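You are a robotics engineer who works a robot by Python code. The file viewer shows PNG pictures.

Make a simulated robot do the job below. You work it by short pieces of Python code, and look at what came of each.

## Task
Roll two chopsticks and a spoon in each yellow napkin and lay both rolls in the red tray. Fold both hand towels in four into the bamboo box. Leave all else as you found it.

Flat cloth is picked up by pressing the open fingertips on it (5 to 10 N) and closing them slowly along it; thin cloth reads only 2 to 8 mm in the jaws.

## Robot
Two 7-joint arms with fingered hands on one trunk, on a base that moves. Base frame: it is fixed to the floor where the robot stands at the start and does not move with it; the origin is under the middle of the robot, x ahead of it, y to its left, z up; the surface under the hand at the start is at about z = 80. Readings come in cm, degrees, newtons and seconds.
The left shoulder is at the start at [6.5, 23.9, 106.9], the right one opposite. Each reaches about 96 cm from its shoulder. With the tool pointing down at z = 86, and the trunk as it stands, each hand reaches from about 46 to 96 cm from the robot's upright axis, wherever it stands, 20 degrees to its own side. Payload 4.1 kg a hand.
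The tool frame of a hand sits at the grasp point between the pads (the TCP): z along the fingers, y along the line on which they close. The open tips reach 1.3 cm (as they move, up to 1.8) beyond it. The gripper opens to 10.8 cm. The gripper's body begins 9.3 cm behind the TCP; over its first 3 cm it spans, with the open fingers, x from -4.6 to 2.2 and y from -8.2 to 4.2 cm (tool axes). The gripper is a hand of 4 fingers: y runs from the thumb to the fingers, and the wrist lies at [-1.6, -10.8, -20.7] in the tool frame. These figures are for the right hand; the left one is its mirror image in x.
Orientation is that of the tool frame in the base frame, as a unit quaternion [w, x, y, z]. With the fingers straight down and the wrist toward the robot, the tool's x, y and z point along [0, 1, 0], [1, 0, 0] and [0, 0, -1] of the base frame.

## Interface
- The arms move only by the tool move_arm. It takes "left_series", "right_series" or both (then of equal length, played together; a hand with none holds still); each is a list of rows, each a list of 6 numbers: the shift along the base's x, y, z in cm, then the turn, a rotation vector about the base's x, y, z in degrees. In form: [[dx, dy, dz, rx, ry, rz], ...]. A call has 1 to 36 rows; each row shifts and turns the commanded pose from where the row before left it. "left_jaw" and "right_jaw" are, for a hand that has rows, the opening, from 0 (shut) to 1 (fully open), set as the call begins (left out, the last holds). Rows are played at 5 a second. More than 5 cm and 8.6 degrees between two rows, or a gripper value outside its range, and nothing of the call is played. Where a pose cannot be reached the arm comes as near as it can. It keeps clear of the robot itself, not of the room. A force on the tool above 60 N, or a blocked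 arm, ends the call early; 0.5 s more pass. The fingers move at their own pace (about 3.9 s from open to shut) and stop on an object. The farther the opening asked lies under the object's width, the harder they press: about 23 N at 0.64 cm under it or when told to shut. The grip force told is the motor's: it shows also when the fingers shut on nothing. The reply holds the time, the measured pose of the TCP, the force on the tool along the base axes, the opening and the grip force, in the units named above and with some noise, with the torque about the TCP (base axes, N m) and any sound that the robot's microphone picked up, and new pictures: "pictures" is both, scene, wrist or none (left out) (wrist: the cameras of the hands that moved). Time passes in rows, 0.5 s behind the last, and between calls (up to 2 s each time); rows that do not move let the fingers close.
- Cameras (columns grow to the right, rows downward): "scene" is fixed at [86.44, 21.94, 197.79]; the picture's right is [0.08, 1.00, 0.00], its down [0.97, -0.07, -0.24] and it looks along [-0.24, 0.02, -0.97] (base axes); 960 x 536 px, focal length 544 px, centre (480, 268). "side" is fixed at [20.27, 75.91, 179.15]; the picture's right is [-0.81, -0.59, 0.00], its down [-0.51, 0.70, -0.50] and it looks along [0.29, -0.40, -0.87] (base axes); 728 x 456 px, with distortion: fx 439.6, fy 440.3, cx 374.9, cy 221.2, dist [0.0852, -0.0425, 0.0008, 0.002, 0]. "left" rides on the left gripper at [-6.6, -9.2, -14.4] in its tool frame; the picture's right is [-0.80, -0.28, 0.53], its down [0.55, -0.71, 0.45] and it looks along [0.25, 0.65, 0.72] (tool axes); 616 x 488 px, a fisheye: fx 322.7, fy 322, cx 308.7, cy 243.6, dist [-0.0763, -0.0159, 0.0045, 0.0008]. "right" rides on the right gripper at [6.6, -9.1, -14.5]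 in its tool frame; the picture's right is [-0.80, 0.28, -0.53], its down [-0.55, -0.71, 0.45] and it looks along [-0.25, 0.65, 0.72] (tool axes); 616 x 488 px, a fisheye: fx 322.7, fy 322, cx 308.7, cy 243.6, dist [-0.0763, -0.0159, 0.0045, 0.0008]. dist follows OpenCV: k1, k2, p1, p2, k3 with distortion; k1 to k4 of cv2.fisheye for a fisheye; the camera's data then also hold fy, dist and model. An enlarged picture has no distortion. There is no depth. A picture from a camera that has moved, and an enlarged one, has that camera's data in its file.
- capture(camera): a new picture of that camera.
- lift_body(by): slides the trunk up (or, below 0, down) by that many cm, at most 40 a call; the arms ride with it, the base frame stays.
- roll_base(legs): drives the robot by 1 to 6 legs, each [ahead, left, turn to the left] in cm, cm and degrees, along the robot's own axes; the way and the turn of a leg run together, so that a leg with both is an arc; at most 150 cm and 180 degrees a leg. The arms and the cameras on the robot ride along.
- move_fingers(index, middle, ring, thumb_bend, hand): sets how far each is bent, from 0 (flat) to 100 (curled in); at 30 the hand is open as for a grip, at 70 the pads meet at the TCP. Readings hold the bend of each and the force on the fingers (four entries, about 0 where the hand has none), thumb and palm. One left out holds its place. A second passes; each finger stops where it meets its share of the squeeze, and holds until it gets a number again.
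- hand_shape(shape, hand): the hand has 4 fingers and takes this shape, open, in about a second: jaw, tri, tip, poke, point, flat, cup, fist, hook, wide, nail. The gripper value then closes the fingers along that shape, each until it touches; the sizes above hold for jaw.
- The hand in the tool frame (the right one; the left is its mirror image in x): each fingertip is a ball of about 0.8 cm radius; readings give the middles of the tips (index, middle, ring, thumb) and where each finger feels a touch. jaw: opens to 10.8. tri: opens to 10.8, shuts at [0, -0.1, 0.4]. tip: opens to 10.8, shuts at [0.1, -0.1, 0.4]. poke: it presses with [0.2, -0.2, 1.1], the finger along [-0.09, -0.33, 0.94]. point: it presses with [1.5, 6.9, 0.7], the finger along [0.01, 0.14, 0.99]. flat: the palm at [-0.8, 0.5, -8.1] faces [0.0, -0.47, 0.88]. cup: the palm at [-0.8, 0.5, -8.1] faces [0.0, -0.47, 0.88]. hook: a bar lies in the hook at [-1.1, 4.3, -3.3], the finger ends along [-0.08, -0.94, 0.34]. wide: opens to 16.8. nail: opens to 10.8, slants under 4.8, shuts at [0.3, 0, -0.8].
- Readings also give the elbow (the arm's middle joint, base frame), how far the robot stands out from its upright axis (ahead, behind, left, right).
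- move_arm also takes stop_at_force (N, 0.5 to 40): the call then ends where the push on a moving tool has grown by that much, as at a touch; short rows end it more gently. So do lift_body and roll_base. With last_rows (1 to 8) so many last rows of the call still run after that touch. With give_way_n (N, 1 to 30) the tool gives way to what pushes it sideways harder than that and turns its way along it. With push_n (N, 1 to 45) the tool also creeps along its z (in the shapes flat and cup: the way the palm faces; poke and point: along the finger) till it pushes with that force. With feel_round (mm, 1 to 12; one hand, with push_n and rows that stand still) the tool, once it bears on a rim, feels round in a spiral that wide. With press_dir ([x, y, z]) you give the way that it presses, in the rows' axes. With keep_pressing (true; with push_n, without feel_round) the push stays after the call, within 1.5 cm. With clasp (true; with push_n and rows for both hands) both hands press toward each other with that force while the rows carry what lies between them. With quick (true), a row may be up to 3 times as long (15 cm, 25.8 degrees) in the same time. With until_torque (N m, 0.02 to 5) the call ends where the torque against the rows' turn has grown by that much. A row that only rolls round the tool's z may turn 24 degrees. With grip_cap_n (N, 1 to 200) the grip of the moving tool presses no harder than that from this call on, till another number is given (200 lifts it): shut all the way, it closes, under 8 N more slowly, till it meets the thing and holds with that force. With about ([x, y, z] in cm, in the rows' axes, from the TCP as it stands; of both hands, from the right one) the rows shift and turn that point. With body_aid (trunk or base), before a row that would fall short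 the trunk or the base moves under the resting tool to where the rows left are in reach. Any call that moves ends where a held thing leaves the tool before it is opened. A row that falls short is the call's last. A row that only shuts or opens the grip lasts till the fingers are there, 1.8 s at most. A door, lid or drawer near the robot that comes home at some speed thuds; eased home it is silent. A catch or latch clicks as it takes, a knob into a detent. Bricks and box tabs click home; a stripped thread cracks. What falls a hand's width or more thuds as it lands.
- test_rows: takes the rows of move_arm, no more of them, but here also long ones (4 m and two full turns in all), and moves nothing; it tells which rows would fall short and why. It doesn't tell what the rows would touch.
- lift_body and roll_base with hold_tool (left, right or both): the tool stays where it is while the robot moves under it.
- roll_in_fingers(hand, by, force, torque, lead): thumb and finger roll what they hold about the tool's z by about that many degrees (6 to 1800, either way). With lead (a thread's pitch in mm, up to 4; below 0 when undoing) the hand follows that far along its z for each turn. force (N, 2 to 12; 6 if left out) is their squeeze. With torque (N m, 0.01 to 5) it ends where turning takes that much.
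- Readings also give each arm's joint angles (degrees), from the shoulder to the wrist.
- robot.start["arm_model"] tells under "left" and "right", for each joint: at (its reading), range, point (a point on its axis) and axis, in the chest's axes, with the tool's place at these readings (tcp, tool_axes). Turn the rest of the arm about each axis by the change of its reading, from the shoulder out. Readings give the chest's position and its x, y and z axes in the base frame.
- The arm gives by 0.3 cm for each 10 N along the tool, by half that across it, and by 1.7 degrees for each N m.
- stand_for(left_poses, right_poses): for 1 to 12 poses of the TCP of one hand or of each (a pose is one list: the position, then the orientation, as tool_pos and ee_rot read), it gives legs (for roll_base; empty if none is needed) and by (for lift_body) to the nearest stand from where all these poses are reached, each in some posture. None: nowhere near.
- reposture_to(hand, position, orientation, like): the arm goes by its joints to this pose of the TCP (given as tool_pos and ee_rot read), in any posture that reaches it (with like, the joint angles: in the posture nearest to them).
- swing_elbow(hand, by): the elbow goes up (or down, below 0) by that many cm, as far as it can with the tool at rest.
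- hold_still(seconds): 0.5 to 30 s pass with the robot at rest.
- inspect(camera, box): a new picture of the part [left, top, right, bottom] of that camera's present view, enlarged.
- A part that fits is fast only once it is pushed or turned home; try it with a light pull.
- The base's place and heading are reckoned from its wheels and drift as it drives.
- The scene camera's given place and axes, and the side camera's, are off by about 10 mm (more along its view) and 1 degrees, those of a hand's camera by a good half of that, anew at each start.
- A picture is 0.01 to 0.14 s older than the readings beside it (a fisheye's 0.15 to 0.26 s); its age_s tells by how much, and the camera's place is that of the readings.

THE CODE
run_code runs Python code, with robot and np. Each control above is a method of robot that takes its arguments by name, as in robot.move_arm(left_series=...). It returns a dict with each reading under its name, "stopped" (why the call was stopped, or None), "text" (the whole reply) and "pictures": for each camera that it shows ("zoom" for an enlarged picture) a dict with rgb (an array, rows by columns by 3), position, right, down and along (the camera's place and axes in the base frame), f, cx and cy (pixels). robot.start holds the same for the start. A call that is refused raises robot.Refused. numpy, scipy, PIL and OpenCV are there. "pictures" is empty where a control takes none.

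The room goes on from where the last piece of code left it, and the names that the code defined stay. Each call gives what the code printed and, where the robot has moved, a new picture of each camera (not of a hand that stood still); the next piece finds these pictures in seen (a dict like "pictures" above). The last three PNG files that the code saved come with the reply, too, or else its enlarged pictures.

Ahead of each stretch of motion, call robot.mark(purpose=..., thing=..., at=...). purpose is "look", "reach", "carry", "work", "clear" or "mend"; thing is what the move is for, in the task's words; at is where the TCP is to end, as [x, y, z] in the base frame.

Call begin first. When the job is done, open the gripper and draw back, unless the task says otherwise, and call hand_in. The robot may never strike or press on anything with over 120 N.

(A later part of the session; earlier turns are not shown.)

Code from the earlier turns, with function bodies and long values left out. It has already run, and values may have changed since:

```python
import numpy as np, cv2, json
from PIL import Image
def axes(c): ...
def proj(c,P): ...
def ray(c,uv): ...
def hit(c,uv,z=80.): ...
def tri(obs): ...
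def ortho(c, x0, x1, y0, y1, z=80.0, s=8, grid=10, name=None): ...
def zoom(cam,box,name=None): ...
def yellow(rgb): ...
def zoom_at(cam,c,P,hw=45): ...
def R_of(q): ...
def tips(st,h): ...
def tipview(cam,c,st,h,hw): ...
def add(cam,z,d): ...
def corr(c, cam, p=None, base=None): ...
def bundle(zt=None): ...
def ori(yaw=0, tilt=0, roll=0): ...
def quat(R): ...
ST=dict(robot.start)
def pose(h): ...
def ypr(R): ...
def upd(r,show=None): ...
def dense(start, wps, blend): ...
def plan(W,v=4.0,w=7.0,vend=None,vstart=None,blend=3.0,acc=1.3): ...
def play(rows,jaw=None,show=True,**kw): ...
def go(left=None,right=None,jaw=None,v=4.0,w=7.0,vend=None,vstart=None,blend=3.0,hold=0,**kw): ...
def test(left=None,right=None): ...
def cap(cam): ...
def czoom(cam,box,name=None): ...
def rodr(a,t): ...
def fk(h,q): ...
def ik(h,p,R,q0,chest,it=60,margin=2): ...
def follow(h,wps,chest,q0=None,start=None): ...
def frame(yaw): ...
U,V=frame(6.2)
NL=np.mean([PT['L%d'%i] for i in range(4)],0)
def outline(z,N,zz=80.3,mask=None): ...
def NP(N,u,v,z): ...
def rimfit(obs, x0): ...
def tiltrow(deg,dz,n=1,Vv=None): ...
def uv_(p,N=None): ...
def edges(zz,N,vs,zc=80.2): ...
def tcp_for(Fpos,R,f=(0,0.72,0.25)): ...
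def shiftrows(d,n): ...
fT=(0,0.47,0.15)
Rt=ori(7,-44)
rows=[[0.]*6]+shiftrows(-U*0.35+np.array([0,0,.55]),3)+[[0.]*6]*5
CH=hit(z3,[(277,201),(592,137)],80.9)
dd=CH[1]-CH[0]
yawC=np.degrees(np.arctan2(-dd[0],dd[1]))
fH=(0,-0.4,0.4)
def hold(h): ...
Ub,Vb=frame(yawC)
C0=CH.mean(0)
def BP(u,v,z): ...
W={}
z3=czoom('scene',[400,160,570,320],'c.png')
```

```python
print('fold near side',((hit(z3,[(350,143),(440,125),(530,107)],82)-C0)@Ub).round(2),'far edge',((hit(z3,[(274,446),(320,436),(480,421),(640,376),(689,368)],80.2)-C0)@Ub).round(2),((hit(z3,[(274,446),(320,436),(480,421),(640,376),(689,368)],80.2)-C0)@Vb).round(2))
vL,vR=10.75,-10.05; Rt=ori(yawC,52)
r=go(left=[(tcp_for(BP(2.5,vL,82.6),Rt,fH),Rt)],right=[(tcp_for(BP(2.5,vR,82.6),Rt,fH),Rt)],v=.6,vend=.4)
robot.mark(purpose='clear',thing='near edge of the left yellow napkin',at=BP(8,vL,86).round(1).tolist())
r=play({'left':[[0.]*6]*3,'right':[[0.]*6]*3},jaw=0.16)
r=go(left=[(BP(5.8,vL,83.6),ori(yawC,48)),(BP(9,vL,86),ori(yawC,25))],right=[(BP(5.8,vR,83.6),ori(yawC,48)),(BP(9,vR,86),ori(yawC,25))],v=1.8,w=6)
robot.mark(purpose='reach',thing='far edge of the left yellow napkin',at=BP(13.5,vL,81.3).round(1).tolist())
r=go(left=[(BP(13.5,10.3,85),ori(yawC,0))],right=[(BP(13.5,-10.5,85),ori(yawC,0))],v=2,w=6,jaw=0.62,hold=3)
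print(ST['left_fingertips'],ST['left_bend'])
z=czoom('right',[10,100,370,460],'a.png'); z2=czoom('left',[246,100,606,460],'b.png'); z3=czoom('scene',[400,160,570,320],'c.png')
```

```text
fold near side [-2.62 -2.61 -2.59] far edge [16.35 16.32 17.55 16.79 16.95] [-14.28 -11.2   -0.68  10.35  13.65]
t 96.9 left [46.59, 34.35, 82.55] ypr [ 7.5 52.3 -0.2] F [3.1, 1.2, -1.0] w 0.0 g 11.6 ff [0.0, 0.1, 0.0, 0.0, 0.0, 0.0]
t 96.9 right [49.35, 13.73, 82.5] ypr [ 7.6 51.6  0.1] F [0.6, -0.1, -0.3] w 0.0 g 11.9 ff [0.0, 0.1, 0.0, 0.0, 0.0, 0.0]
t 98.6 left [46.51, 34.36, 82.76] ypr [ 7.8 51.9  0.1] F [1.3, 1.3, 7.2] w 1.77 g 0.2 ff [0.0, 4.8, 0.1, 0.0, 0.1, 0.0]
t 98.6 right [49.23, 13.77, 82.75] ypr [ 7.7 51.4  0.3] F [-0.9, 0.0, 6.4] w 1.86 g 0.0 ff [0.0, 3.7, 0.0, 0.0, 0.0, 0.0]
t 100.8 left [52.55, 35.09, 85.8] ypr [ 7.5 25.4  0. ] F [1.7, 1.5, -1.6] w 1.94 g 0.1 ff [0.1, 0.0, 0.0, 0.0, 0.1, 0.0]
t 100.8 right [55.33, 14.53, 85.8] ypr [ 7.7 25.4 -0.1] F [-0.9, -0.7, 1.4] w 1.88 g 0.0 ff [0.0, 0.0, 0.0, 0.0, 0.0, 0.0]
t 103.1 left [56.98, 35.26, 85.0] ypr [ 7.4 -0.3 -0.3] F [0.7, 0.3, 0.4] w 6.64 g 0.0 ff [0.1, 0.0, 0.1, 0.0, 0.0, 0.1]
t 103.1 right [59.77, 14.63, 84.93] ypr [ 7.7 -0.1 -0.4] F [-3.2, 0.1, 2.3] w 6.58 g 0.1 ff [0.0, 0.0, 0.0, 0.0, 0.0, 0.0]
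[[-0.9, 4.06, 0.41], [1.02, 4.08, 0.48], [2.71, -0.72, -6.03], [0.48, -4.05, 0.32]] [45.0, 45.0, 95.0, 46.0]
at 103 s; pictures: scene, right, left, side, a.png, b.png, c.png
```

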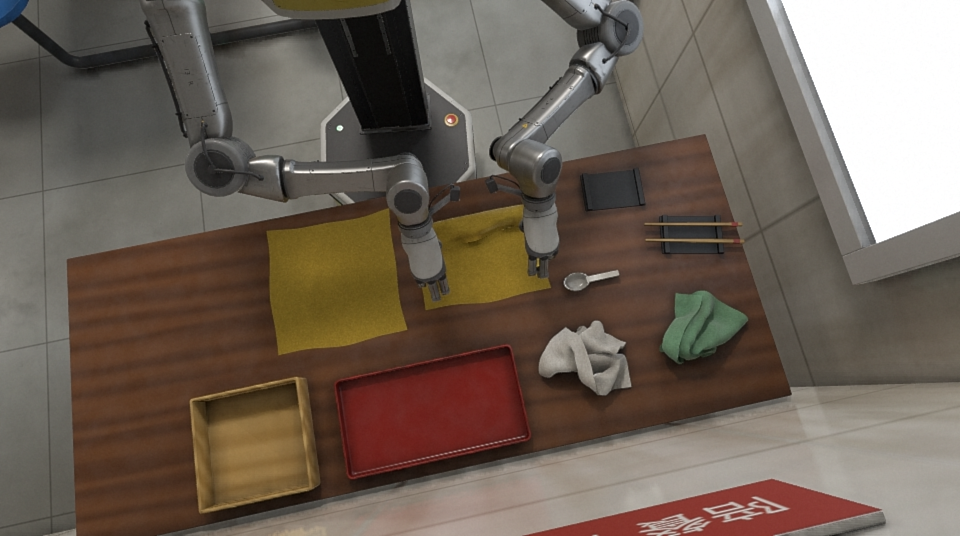

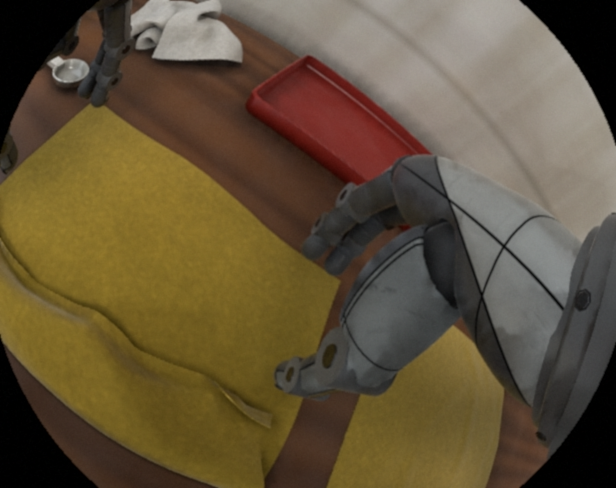

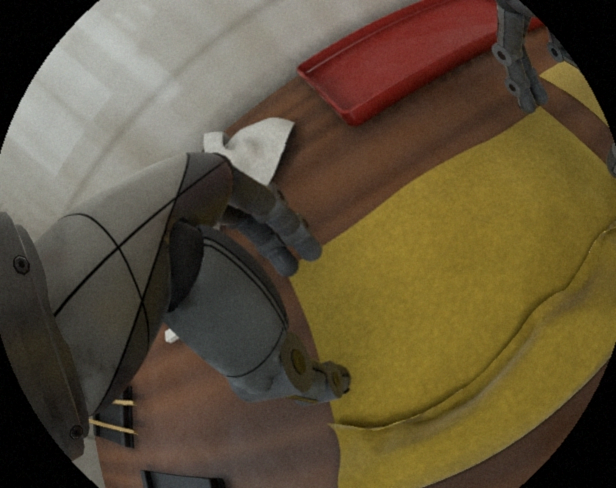

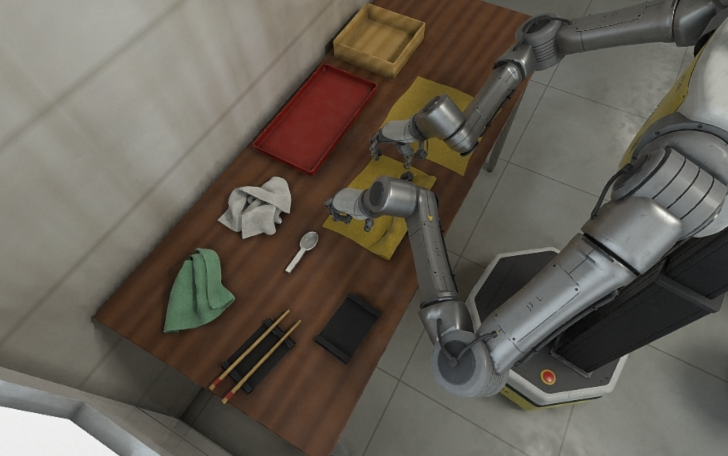

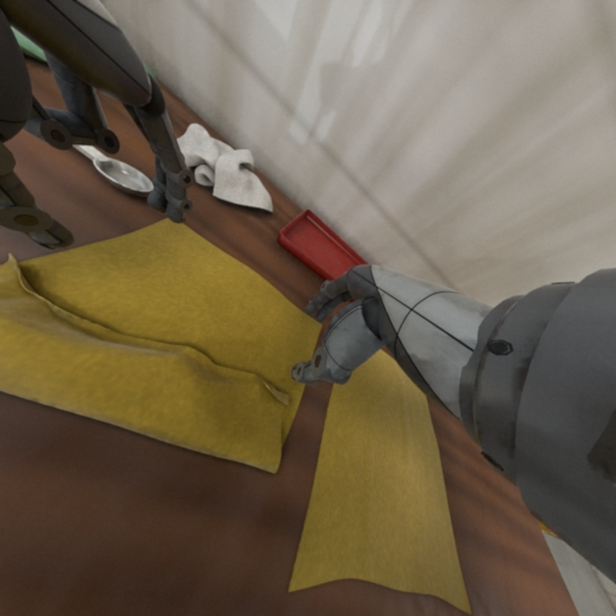

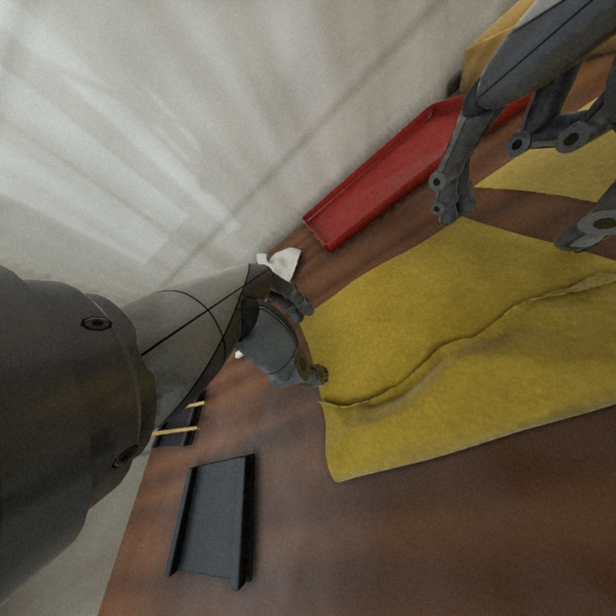

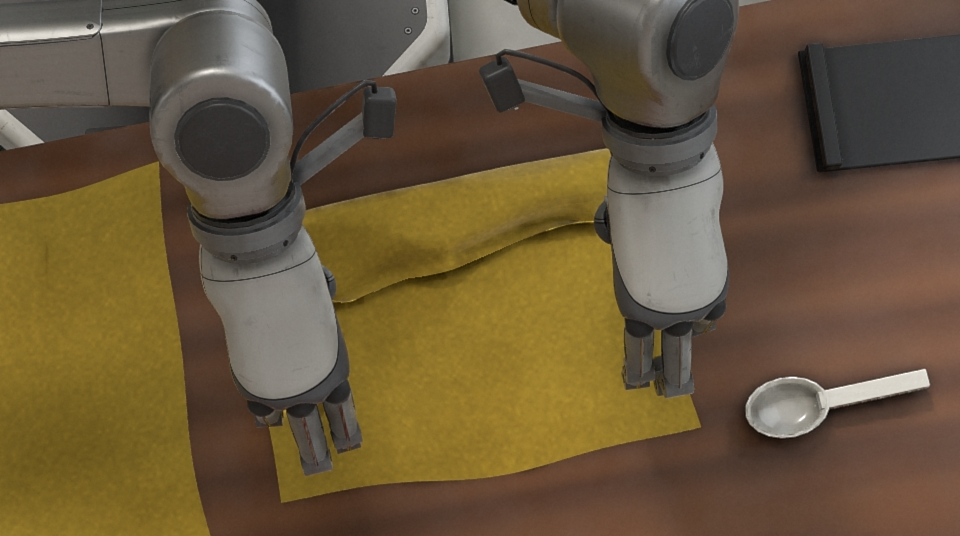

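```python
def buv(p): p=np.atleast_2d(p)-C0; return np.c_[p@Ub,p@Vb].round(2).tolist()
print('fold near side',buv(hit(z3,[(310,209),(440,179),(605,150)],81.3)))
print('flap edge',buv(hit(z3,[(342,302),(400,281),(450,271),(540,231),(592,222)],81.0)))
print('far edge',buv(hit(z3,[(282,502),(330,491),(480,478),(650,435),(700,428)],80.2)))
Image.fromarray(np.hstack([czoom('right',[60,250,300,488])['rgb'],czoom('left',[316,250,556,488])['rgb']])).save('a.png')
z4=czoom('side',[310,150,450,270],'b.png')
```

```text
fold near side [[1.16, -8.83], [0.91, 0.15], [1.24, 11.5]]
flap edge [[7.88, -7.99], [7.27, -3.93], [7.29, -0.52], [5.82, 5.97], [5.94, 9.54]]
far edge [[20.12, -14.47], [20.06, -11.25], [21.27, -1.49], [20.81, 10.07], [21.05, 13.39]]
at 103 s; pictures: a.png, b.png
```

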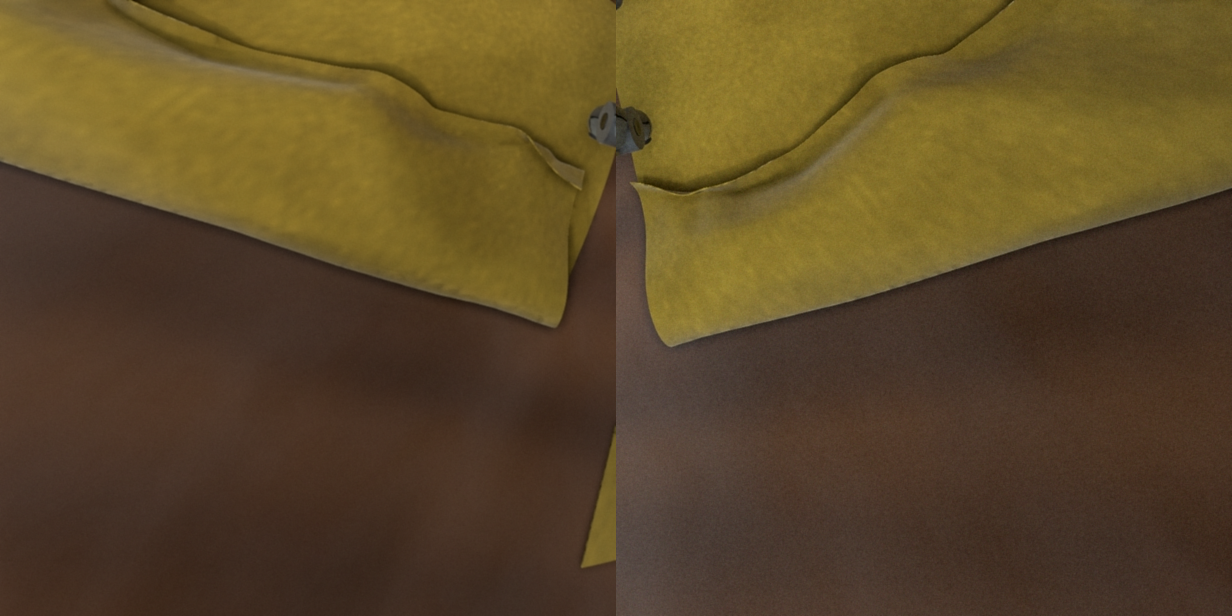

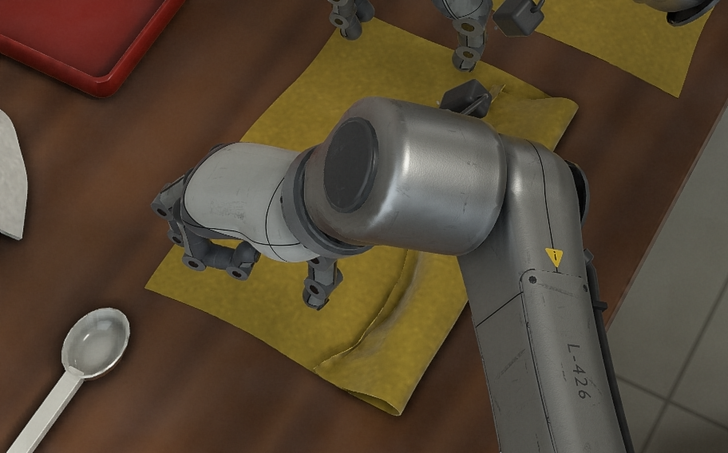

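```python
Rp=ori(yawC,0.5); QL=BP(20.8-0.8-3.3,10.0,81.7); QR=BP(20.1-0.8-3.3,-10.9,81.7)
robot.mark(purpose='reach',thing='far edge of the left yellow napkin',at=QL.round(1).tolist())
r=go(left=[(QL+[0,0,1.5],Rp),(QL,Rp)],right=[(QR+[0,0,1.5],Rp),(QR,Rp)],v=1.5,vend=.4,jaw=0.47)
r=play({'left':[[0.]*6]*6,'right':[[0.]*6]*6},push_n=8)
for h in('left','right'): T_=tips(ST,h); print(h,buv(T_),T_[:,2].round(2),r.get(h+'_touch'))
r=play({'left':[[0.]*6]*5,'right':[[0.]*6]*5},push_n=8,jaw=0.17)
for h in('left','right'): T_=tips(ST,h); print(h,buv(T_),T_[:,2].round(2),r.get(h+'_touch'))
z=czoom('right',[10,70,140,200],'a.png'); z2=czoom('left',[490,60,615,185],'b.png'); z3=czoom('scene',[400,180,570,340],'c.png')
```

```text
t 104.5 left [60.23, 35.38, 81.65] ypr [7.9 0.5 0. ] F [2.0, 0.8, 1.4] w 5.05 g 0.0 ff [0.1, 0.0, 0.0, 0.0, 0.0, 0.0]
t 104.5 right [62.29, 14.6, 81.7] ypr [7.3 0.4 0.3] F [-0.5, 1.3, 1.5] w 5.1 g 0.0 ff [0.0, 0.0, 0.0, 0.0, 0.1, 0.0]
t 106.2 left [60.26, 35.44, 81.31] ypr [ 7.9 -0.   0.2] F [1.6, 2.1, 8.4] w 5.05 g 0.0 ff [0.0, 0.0, 0.0, 0.0, 0.0, 0.1]
t 106.2 right [62.27, 14.62, 81.29] ypr [ 7.2 -0.1  0.2] F [-1.3, 0.4, 8.0] w 5.13 g 0.1 ff [0.0, 0.1, 0.0, 0.0, 0.0, 0.1]
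left [[19.91, 9.23], [19.94, 10.94], [15.94, 12.72], [13.36, 10.31]] [80.89 80.91 87.26 81.06] None
right [[19.33, -9.93], [19.3, -11.73], [15.15, -13.6], [12.64, -11.06]] [80.9  80.9  87.23 81.02] None
t 108.3 left [60.3, 35.44, 81.15] ypr [7.9 0.2 0. ] F [2.4, 1.8, 8.0] w 1.39 g 1.5 ff [0.0, 0.0, 0.0, 0.0, 1.7, 0.0]
t 108.3 right [62.26, 14.59, 81.19] ypr [7.2 0.2 0.3] F [-0.3, 1.0, 9.1] w 1.33 g 1.5 ff [0.0, 0.0, 0.0, 0.1, 0.0, 0.1]
left [[17.75, 9.08], [17.87, 10.89], [16.22, 12.68], [15.75, 9.85]] [80.97 80.83 87.97 81.1 ] [None, None, None, [-0.47, -1.24, 1.16]]
right [[17.03, -10.05], [17.08, -11.93], [15.49, -13.63], [14.99, -10.81]] [80.82 80.92 88.08 81.12] None
at 109 s; pictures: scene, right, left, side, a.png, b.png, c.png
```

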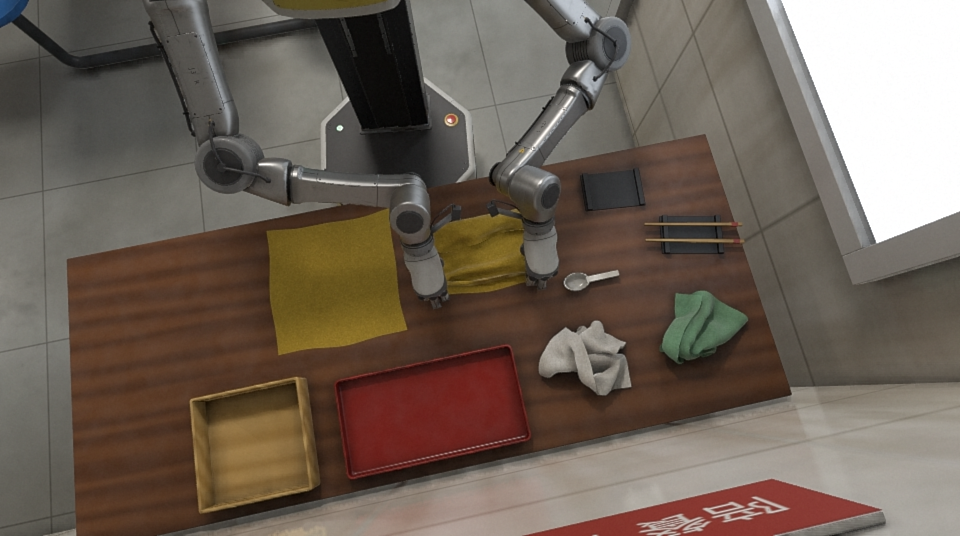

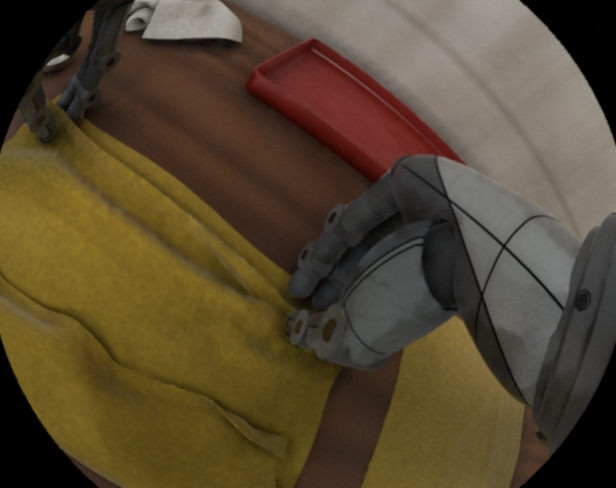

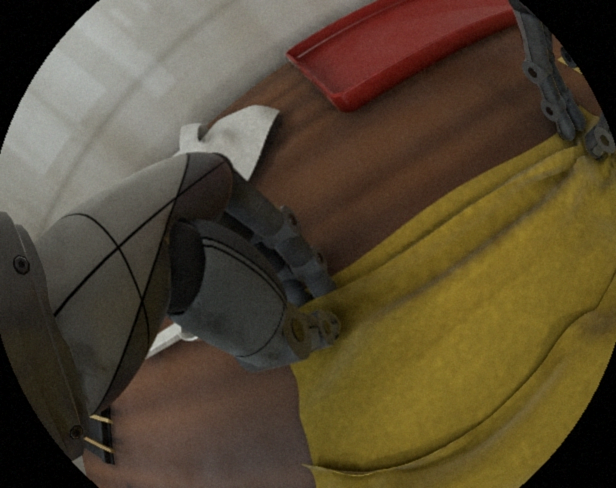

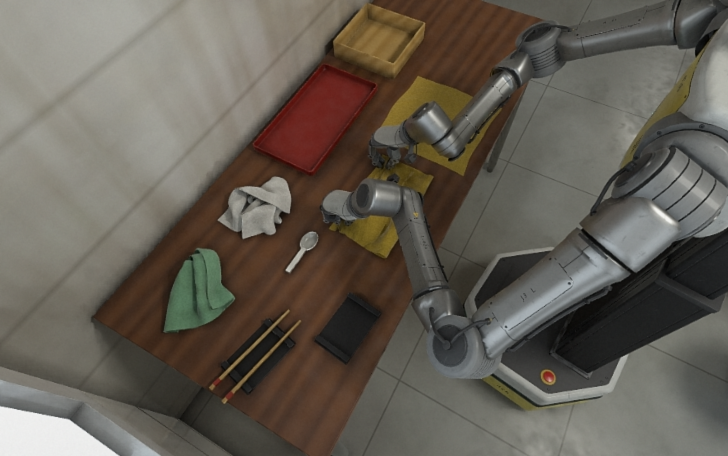

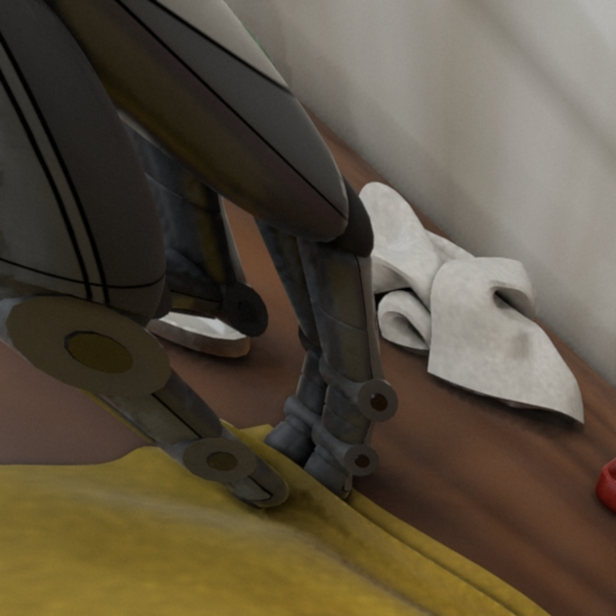

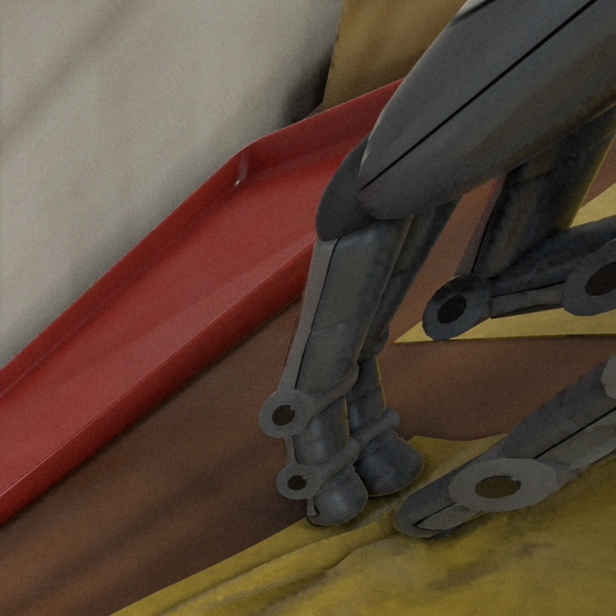

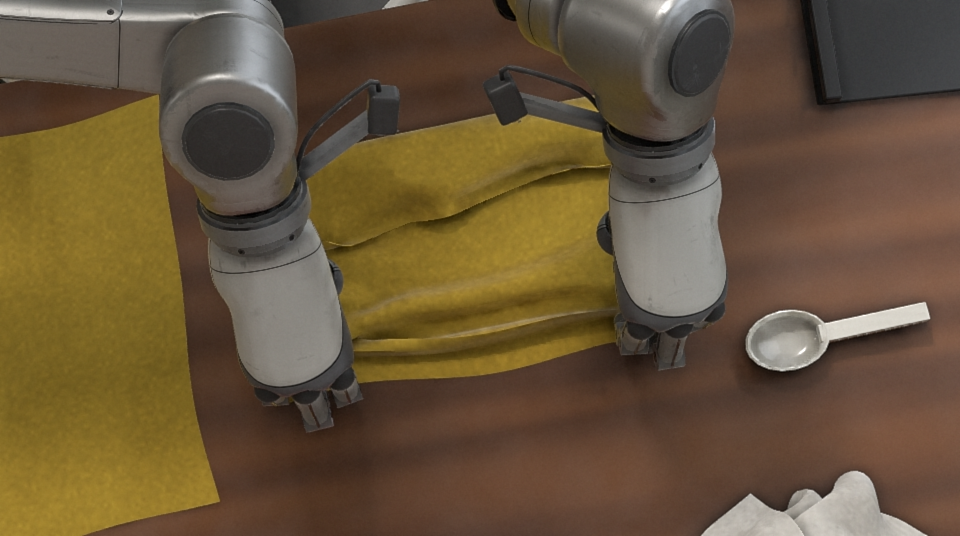

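```python
r=play({'left':[[0.]*6]*4,'right':[[0.]*6]*4},push_n=8,jaw=0,grip_cap_n=12)
for h in('left','right'): T_=tips(ST,h); print(h,buv(T_),T_[:,2].round(2),r.get(h+'_touch'))
robot.mark(purpose='work',thing='wrap the far edge of the left yellow napkin over the bundle',at=BP(2,10,84).round(1).tolist())
pl,pr=pose('left')[0],pose('right')[0]
r=go(left=[(pl+[0,0,2.2]-Ub*.3,ori(yawC,-2))],right=[(pr+[0,0,2.2]-Ub*.3,ori(yawC,-2))],v=.7,vend=.5,vstart=.4)
z=czoom('right',[10,60,190,240],'a.png'); z2=czoom('left',[435,50,615,230],'b.png'); z3=czoom('scene',[400,180,570,340],'c.png')
```

```text
t 110.6 left [60.28, 35.43, 81.25] ypr [7.9 0.2 0. ] F [3.1, 2.0, 8.2] w 0.58 g 11.9 ff [0.0, 0.0, 0.1, 0.1, 0.1, 0.1]
t 110.6 right [62.31, 14.57, 81.17] ypr [7.2 0.2 0.2] F [-1.5, 0.9, 7.6] w 0.7 g 11.7 ff [0.0, 0.0, 0.0, 0.1, 0.0, 0.0]
left [[17.49, 9.07], [17.35, 11.08], [16.34, 12.7], [16.18, 9.79]] [80.89 81.05 88.38 81.23] None
right [[16.7, -10.01], [16.64, -11.95], [15.5, -13.59], [15.65, -10.7]] [80.89 80.99 88.23 81.04] None
STOPPED: stopped in row 4 (right hand): the held thing left the tool; the commanded pose is now the measured one
t 111.7 left [59.98, 35.41, 82.96] ypr [ 7.4 -1.3  0.4] F [1.1, 0.4, 0.1] w 0.23 g 11.5 ff [0.0, 0.1, 0.0, 0.0, 0.0, 0.0]
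t 111.7 right [62.03, 14.52, 83.02] ypr [ 7.5 -1.3  0.1] F [-0.2, -0.2, -0.5] w 0.0 g 0.1 ff [0.0, 0.1, 0.0, 0.1, 0.0, 0.0]
at 112 s; pictures: scene, right, left, side, a.png, b.png, c.png
```

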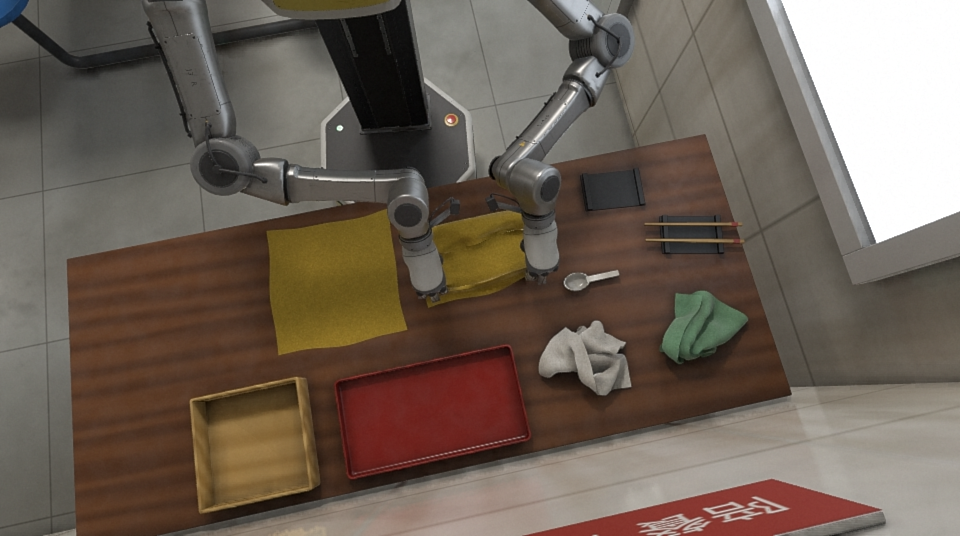

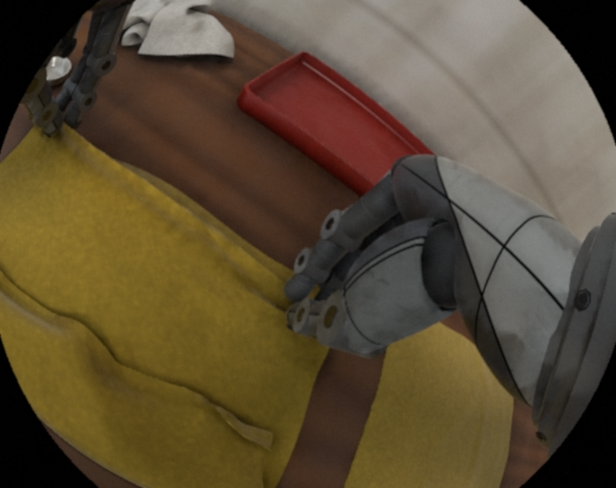

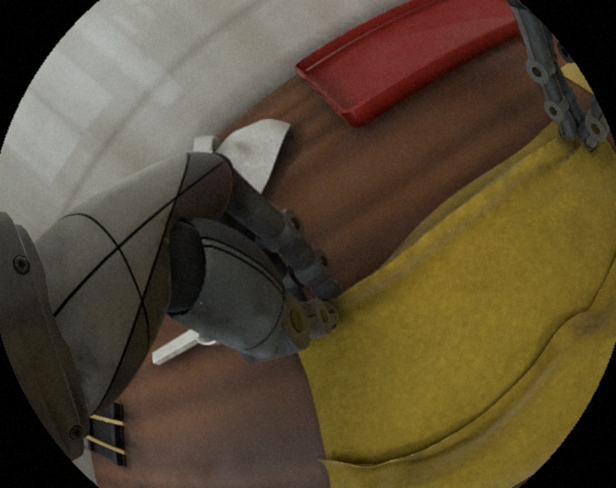

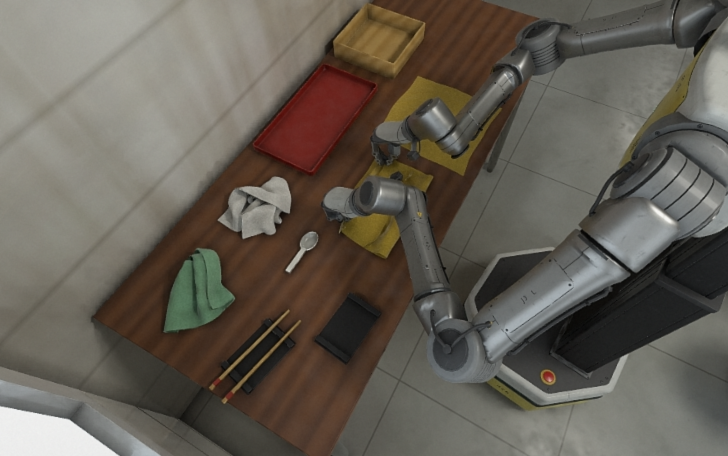

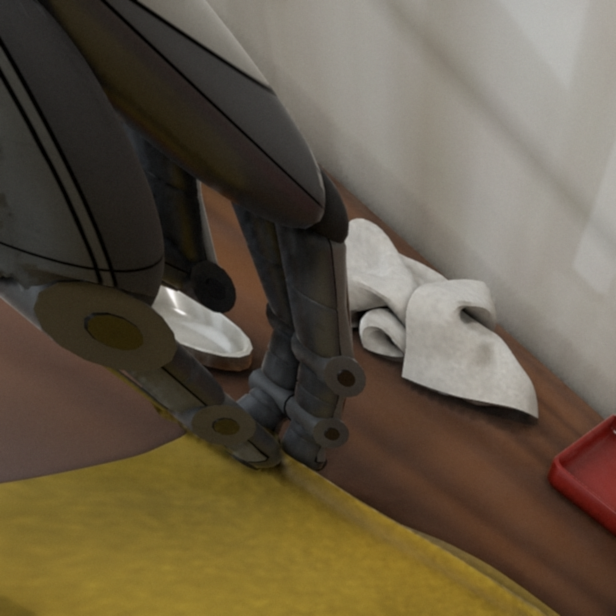

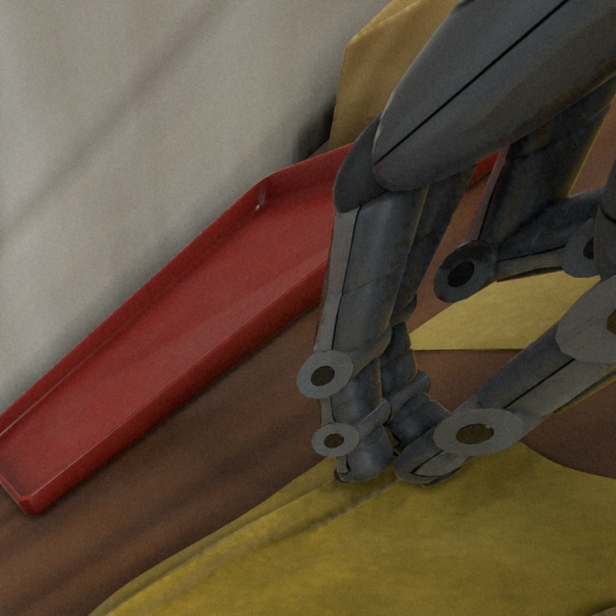

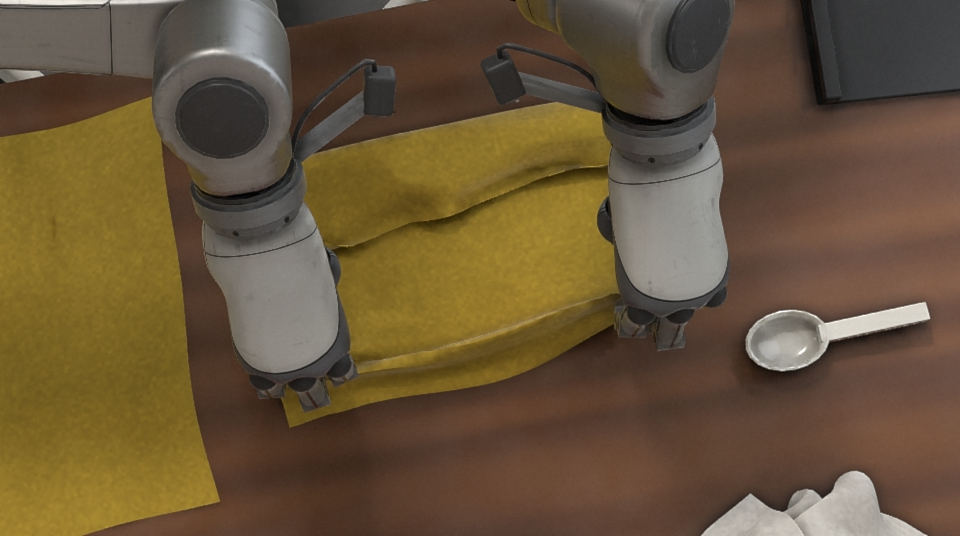

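```python
e=buv(hit(z3,[(290,427),(335,413),(380,401)],80.2)); print(e,'ridge',buv(hit(z3,[(360,370),(480,340)],81)))
eu=e[1][0]
Rp=ori(yawC,0.3); QR=BP(eu-0.7-4.05,-10.9,81.7)
robot.mark(purpose='mend',thing='pinch the far edge of the left yellow napkin again',at=QR.round(1).tolist())
r=go(right=[(QR+[0,0,2.0],Rp)],v=.5,jaw=0.61,hold=5)
r=go(right=[(QR,Rp)],v=1,vend=.4)
r=play({'right':[[0.]*6]*6},push_n=9)
for h in('right',): T_=tips(ST,h); print(h,buv(T_),T_[:,2].round(2),r.get(h+'_touch'))
r=play({'right':[[0.]*6]*8},push_n=9,jaw=0,grip_cap_n=12)
for h in('right',): T_=tips(ST,h); print(h,buv(T_),T_[:,2].round(2),r.get(h+'_touch'))
z=czoom('right',[190,220,400,430],'a.png'); z2=czoom('left',[435,50,615,230],'b.png'); z3=czoom('scene',[400,180,570,340],'c.png')
```

```text
[[19.7, -13.85], [19.41, -10.79], [19.25, -7.75]] ridge [[17.11, -8.62], [16.79, -0.52]]
t 114.0 right [60.98, 14.41, 83.71] ypr [ 7.5  0.3 -0.2] F [0.4, -2.8, 1.0] w 6.47 g 0.0 ff [0.0, 0.0, 0.0, 0.0, 0.1, 0.0]
t 115.1 right [60.94, 14.43, 81.67] ypr [7.5 0.2 0.2] F [-1.2, -2.4, 2.1] w 6.47 g 0.0 ff [0.0, 0.0, 0.0, 0.0, 0.0, 0.0]
t 116.8 right [60.99, 14.46, 81.27] ypr [ 7.5 -0.3  0.2] F [-1.3, -2.0, 9.0] w 6.44 g 0.1 ff [0.0, 0.3, 0.1, 0.0, 0.0, 0.1]
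right [[18.68, -9.85], [18.77, -11.8], [13.92, -13.59], [10.66, -11.24]] [80.91 80.85 87.26 80.96] None
t 122.3 right [60.88, 14.46, 81.33] ypr [7.5 0.3 0.3] F [-2.2, 0.2, 8.6] w 0.0 g 11.8 ff [0.0, 0.0, 0.0, 0.0, 1.4, 0.0]
right [[14.84, -9.79], [14.69, -11.81], [14.18, -13.6], [13.39, -10.9]] [80.92 80.93 88.44 80.99] [None, None, None, [0.36, -1.66, 1.44]]
at 122 s; pictures: scene, right, side, a.png, b.png, c.png
```

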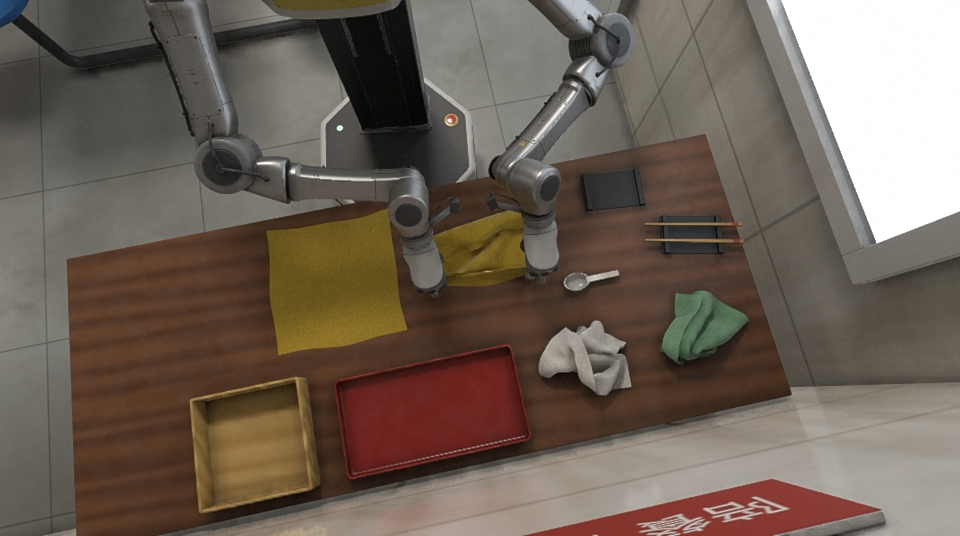

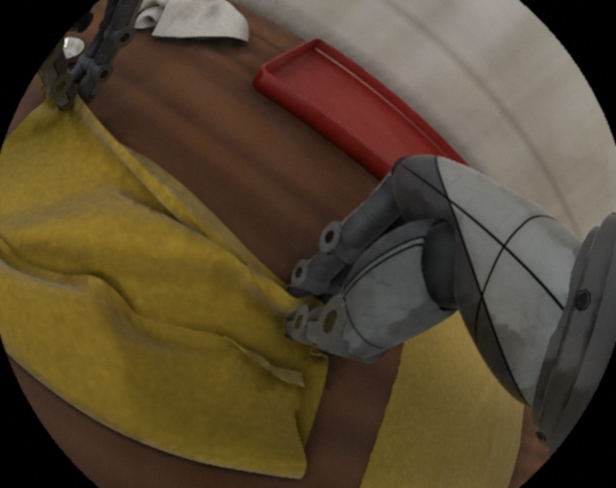

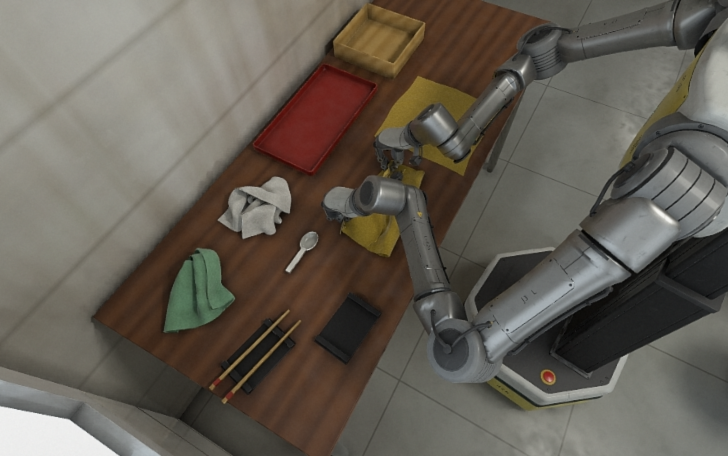

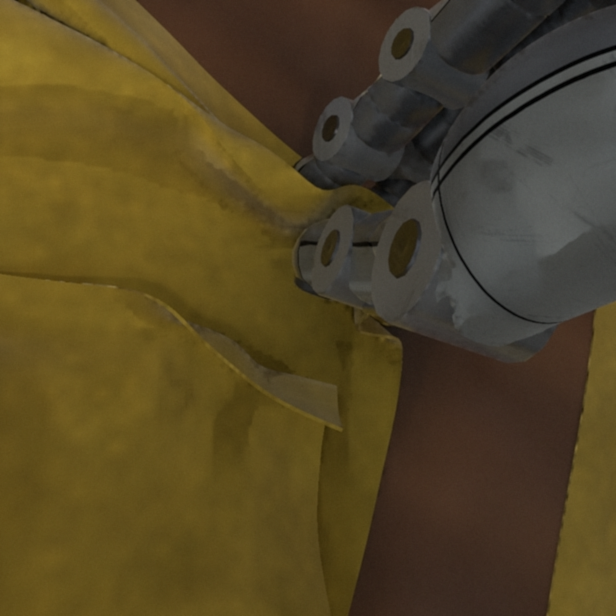

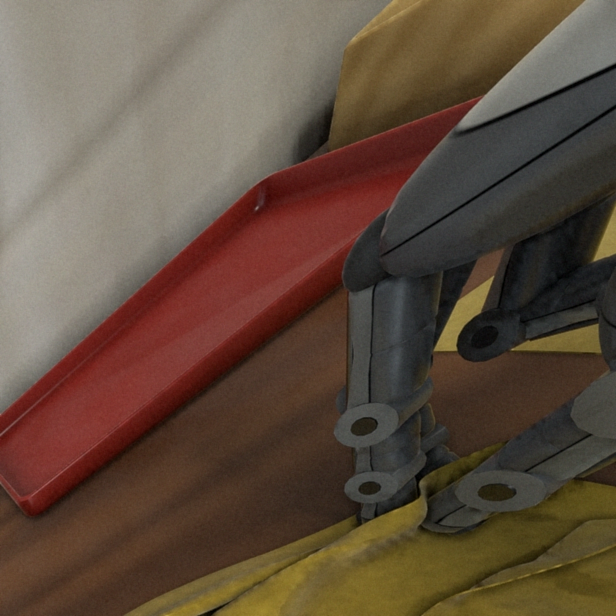

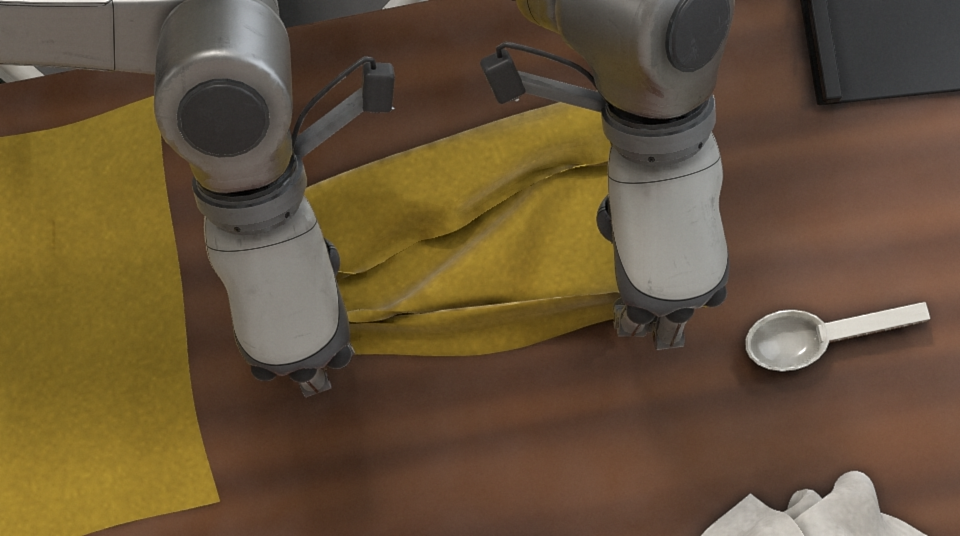

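```python
z3=czoom('scene',[400,180,570,340],'c.png')
near=hit(z3,[(310,187),(440,139),(555,103)],81.3)
print('fold near side',buv(near))
print('flap edge',buv(hit(z3,[(345,273),(420,241),(460,231),(560,172),(605,162)],81.2)))
for h in('left','right'): print(h,buv(hold(h)),hold(h)[2],ST[h+'_gripper_width'],ST[h+'_grasp_force'])
z=czoom('right',[0,150,338,488],'a.png'); z2=czoom('left',[278,150,616,488],'b.png')
```

```text
fold near side [[4.26, -9.44], [2.79, -0.24], [1.92, 7.88]]
flap edge [[10.53, -8.3], [9.43, -3.0], [9.31, -0.26], [6.71, 7.14], [6.66, 10.25]]
left [[16.02, 10.03]] 82.60086568901933 0.17 12.2
right [[14.19, -10.85]] 80.93212202228243 0.0 11.8
at 122 s; pictures: c.png, a.png, b.png
```

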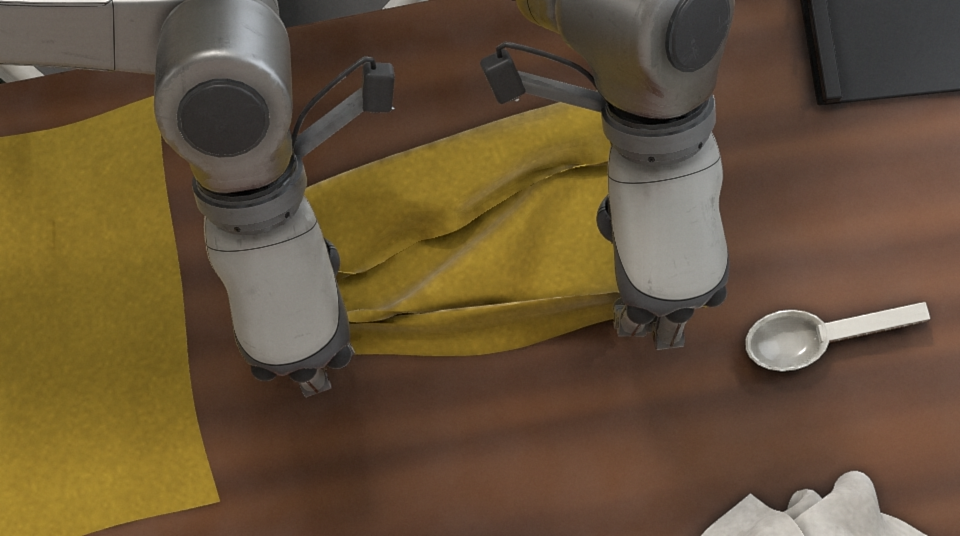

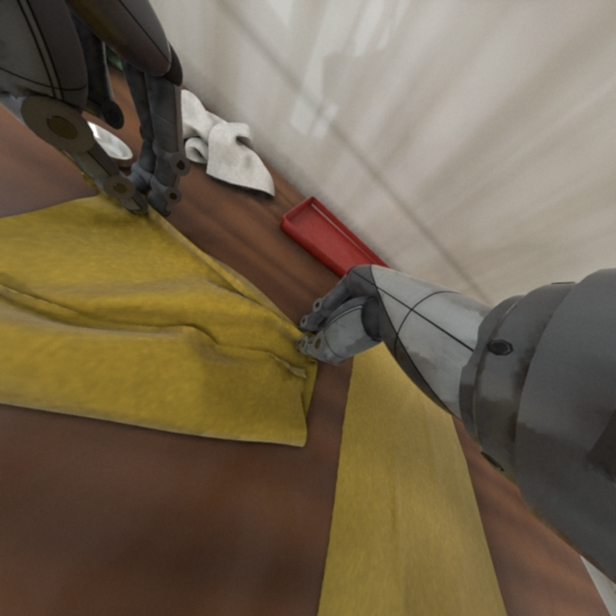

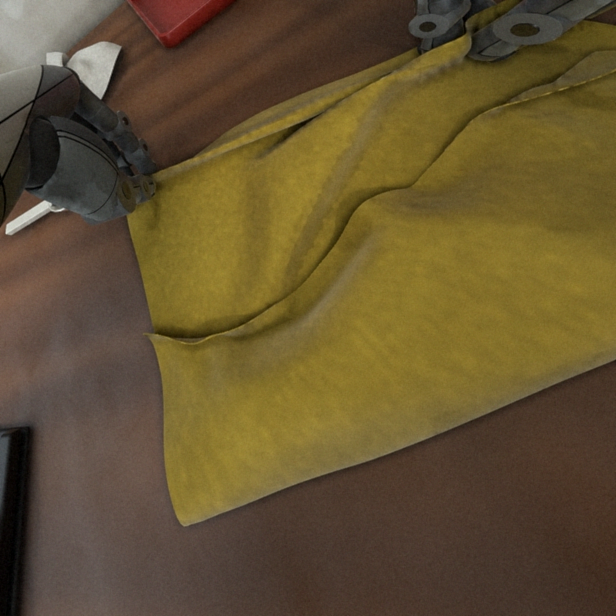

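```python
dd=near[2]-near[0]; yawC=np.degrees(np.arctan2(-dd[0],dd[1])); Ub,Vb=frame(yawC); C0=near.mean(0); C0=C0-Vb*((C0-near[1])@Vb); print(yawC,C0)
vv={h:(hold(h)-C0)@Vb for h in('left','right')}; print(buv(hold('left')),buv(hold('right')))
tl=[-4,-12,-20,-27,-31]; yw=[9,11,13,14,15]
PP={'right':[(9.2,83.2),(7.2,84.9),(4.6,85.3),(2.4,84.3),(1.4,83.4)],'left':[(12.6,85.3),(8.6,88.1),(4.1,88.5),(0.3,86.3),(-1.6,83.4)]}
W={h:[(tcp_for(BP(u,vv[h]*.99,zz),ori(y,t),fH),ori(y,t)) for (u,zz),t,y in zip(PP[h],tl,yw)] for h in PP}
print(test(**W))
robot.mark(purpose='work',thing='wrap the far edge of the left yellow napkin over the bundle',at=W['left'][-1][0].round(1).tolist())
r=go(**W,v=1.6,w=6,vend=.5,vstart=.5,blend=1.5)
z=czoom('right',[0,150,338,488],'a.png'); z2=czoom('left',[278,150,616,488],'b.png'); z3=czoom('scene',[400,160,570,320],'c.png')
```

```text
15.260869559157419 [47.92662585 23.46000468 81.3       ]
[[14.33, 8.41]] [[9.73, -12.04]]
every row is in reach
left fingertips at the last pose, as now bent (base frame): [[45.5, 30.4, 84.0], [44.8, 32.3, 84.0], [39.8, 32.7, 89.8], [44.1, 30.8, 83.5]]
right fingertips at the last pose, as now bent (base frame): [[52.7, 13.4, 83.4], [53.1, 11.5, 83.3], [49.4, 8.7, 89.5], [51.8, 12.1, 82.7]]
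t 125.6 left [44.35, 31.09, 83.87] ypr [ 15.  -30.8  -0. ] F [0.0, -1.1, 3.3] w 0.17 g 12.0 ff [0.0, 0.0, 0.0, 0.0, 0.1, 0.0]
t 125.6 right [52.57, 12.35, 83.6] ypr [ 15.  -30.7  -0.2] F [0.0, -1.0, 1.9] w 0.0 g 12.4 ff [0.1, 0.0, 0.0, 0.0, 0.0, 0.1]
at 126 s; pictures: scene, right, left, side, a.png, b.png, c.png
```

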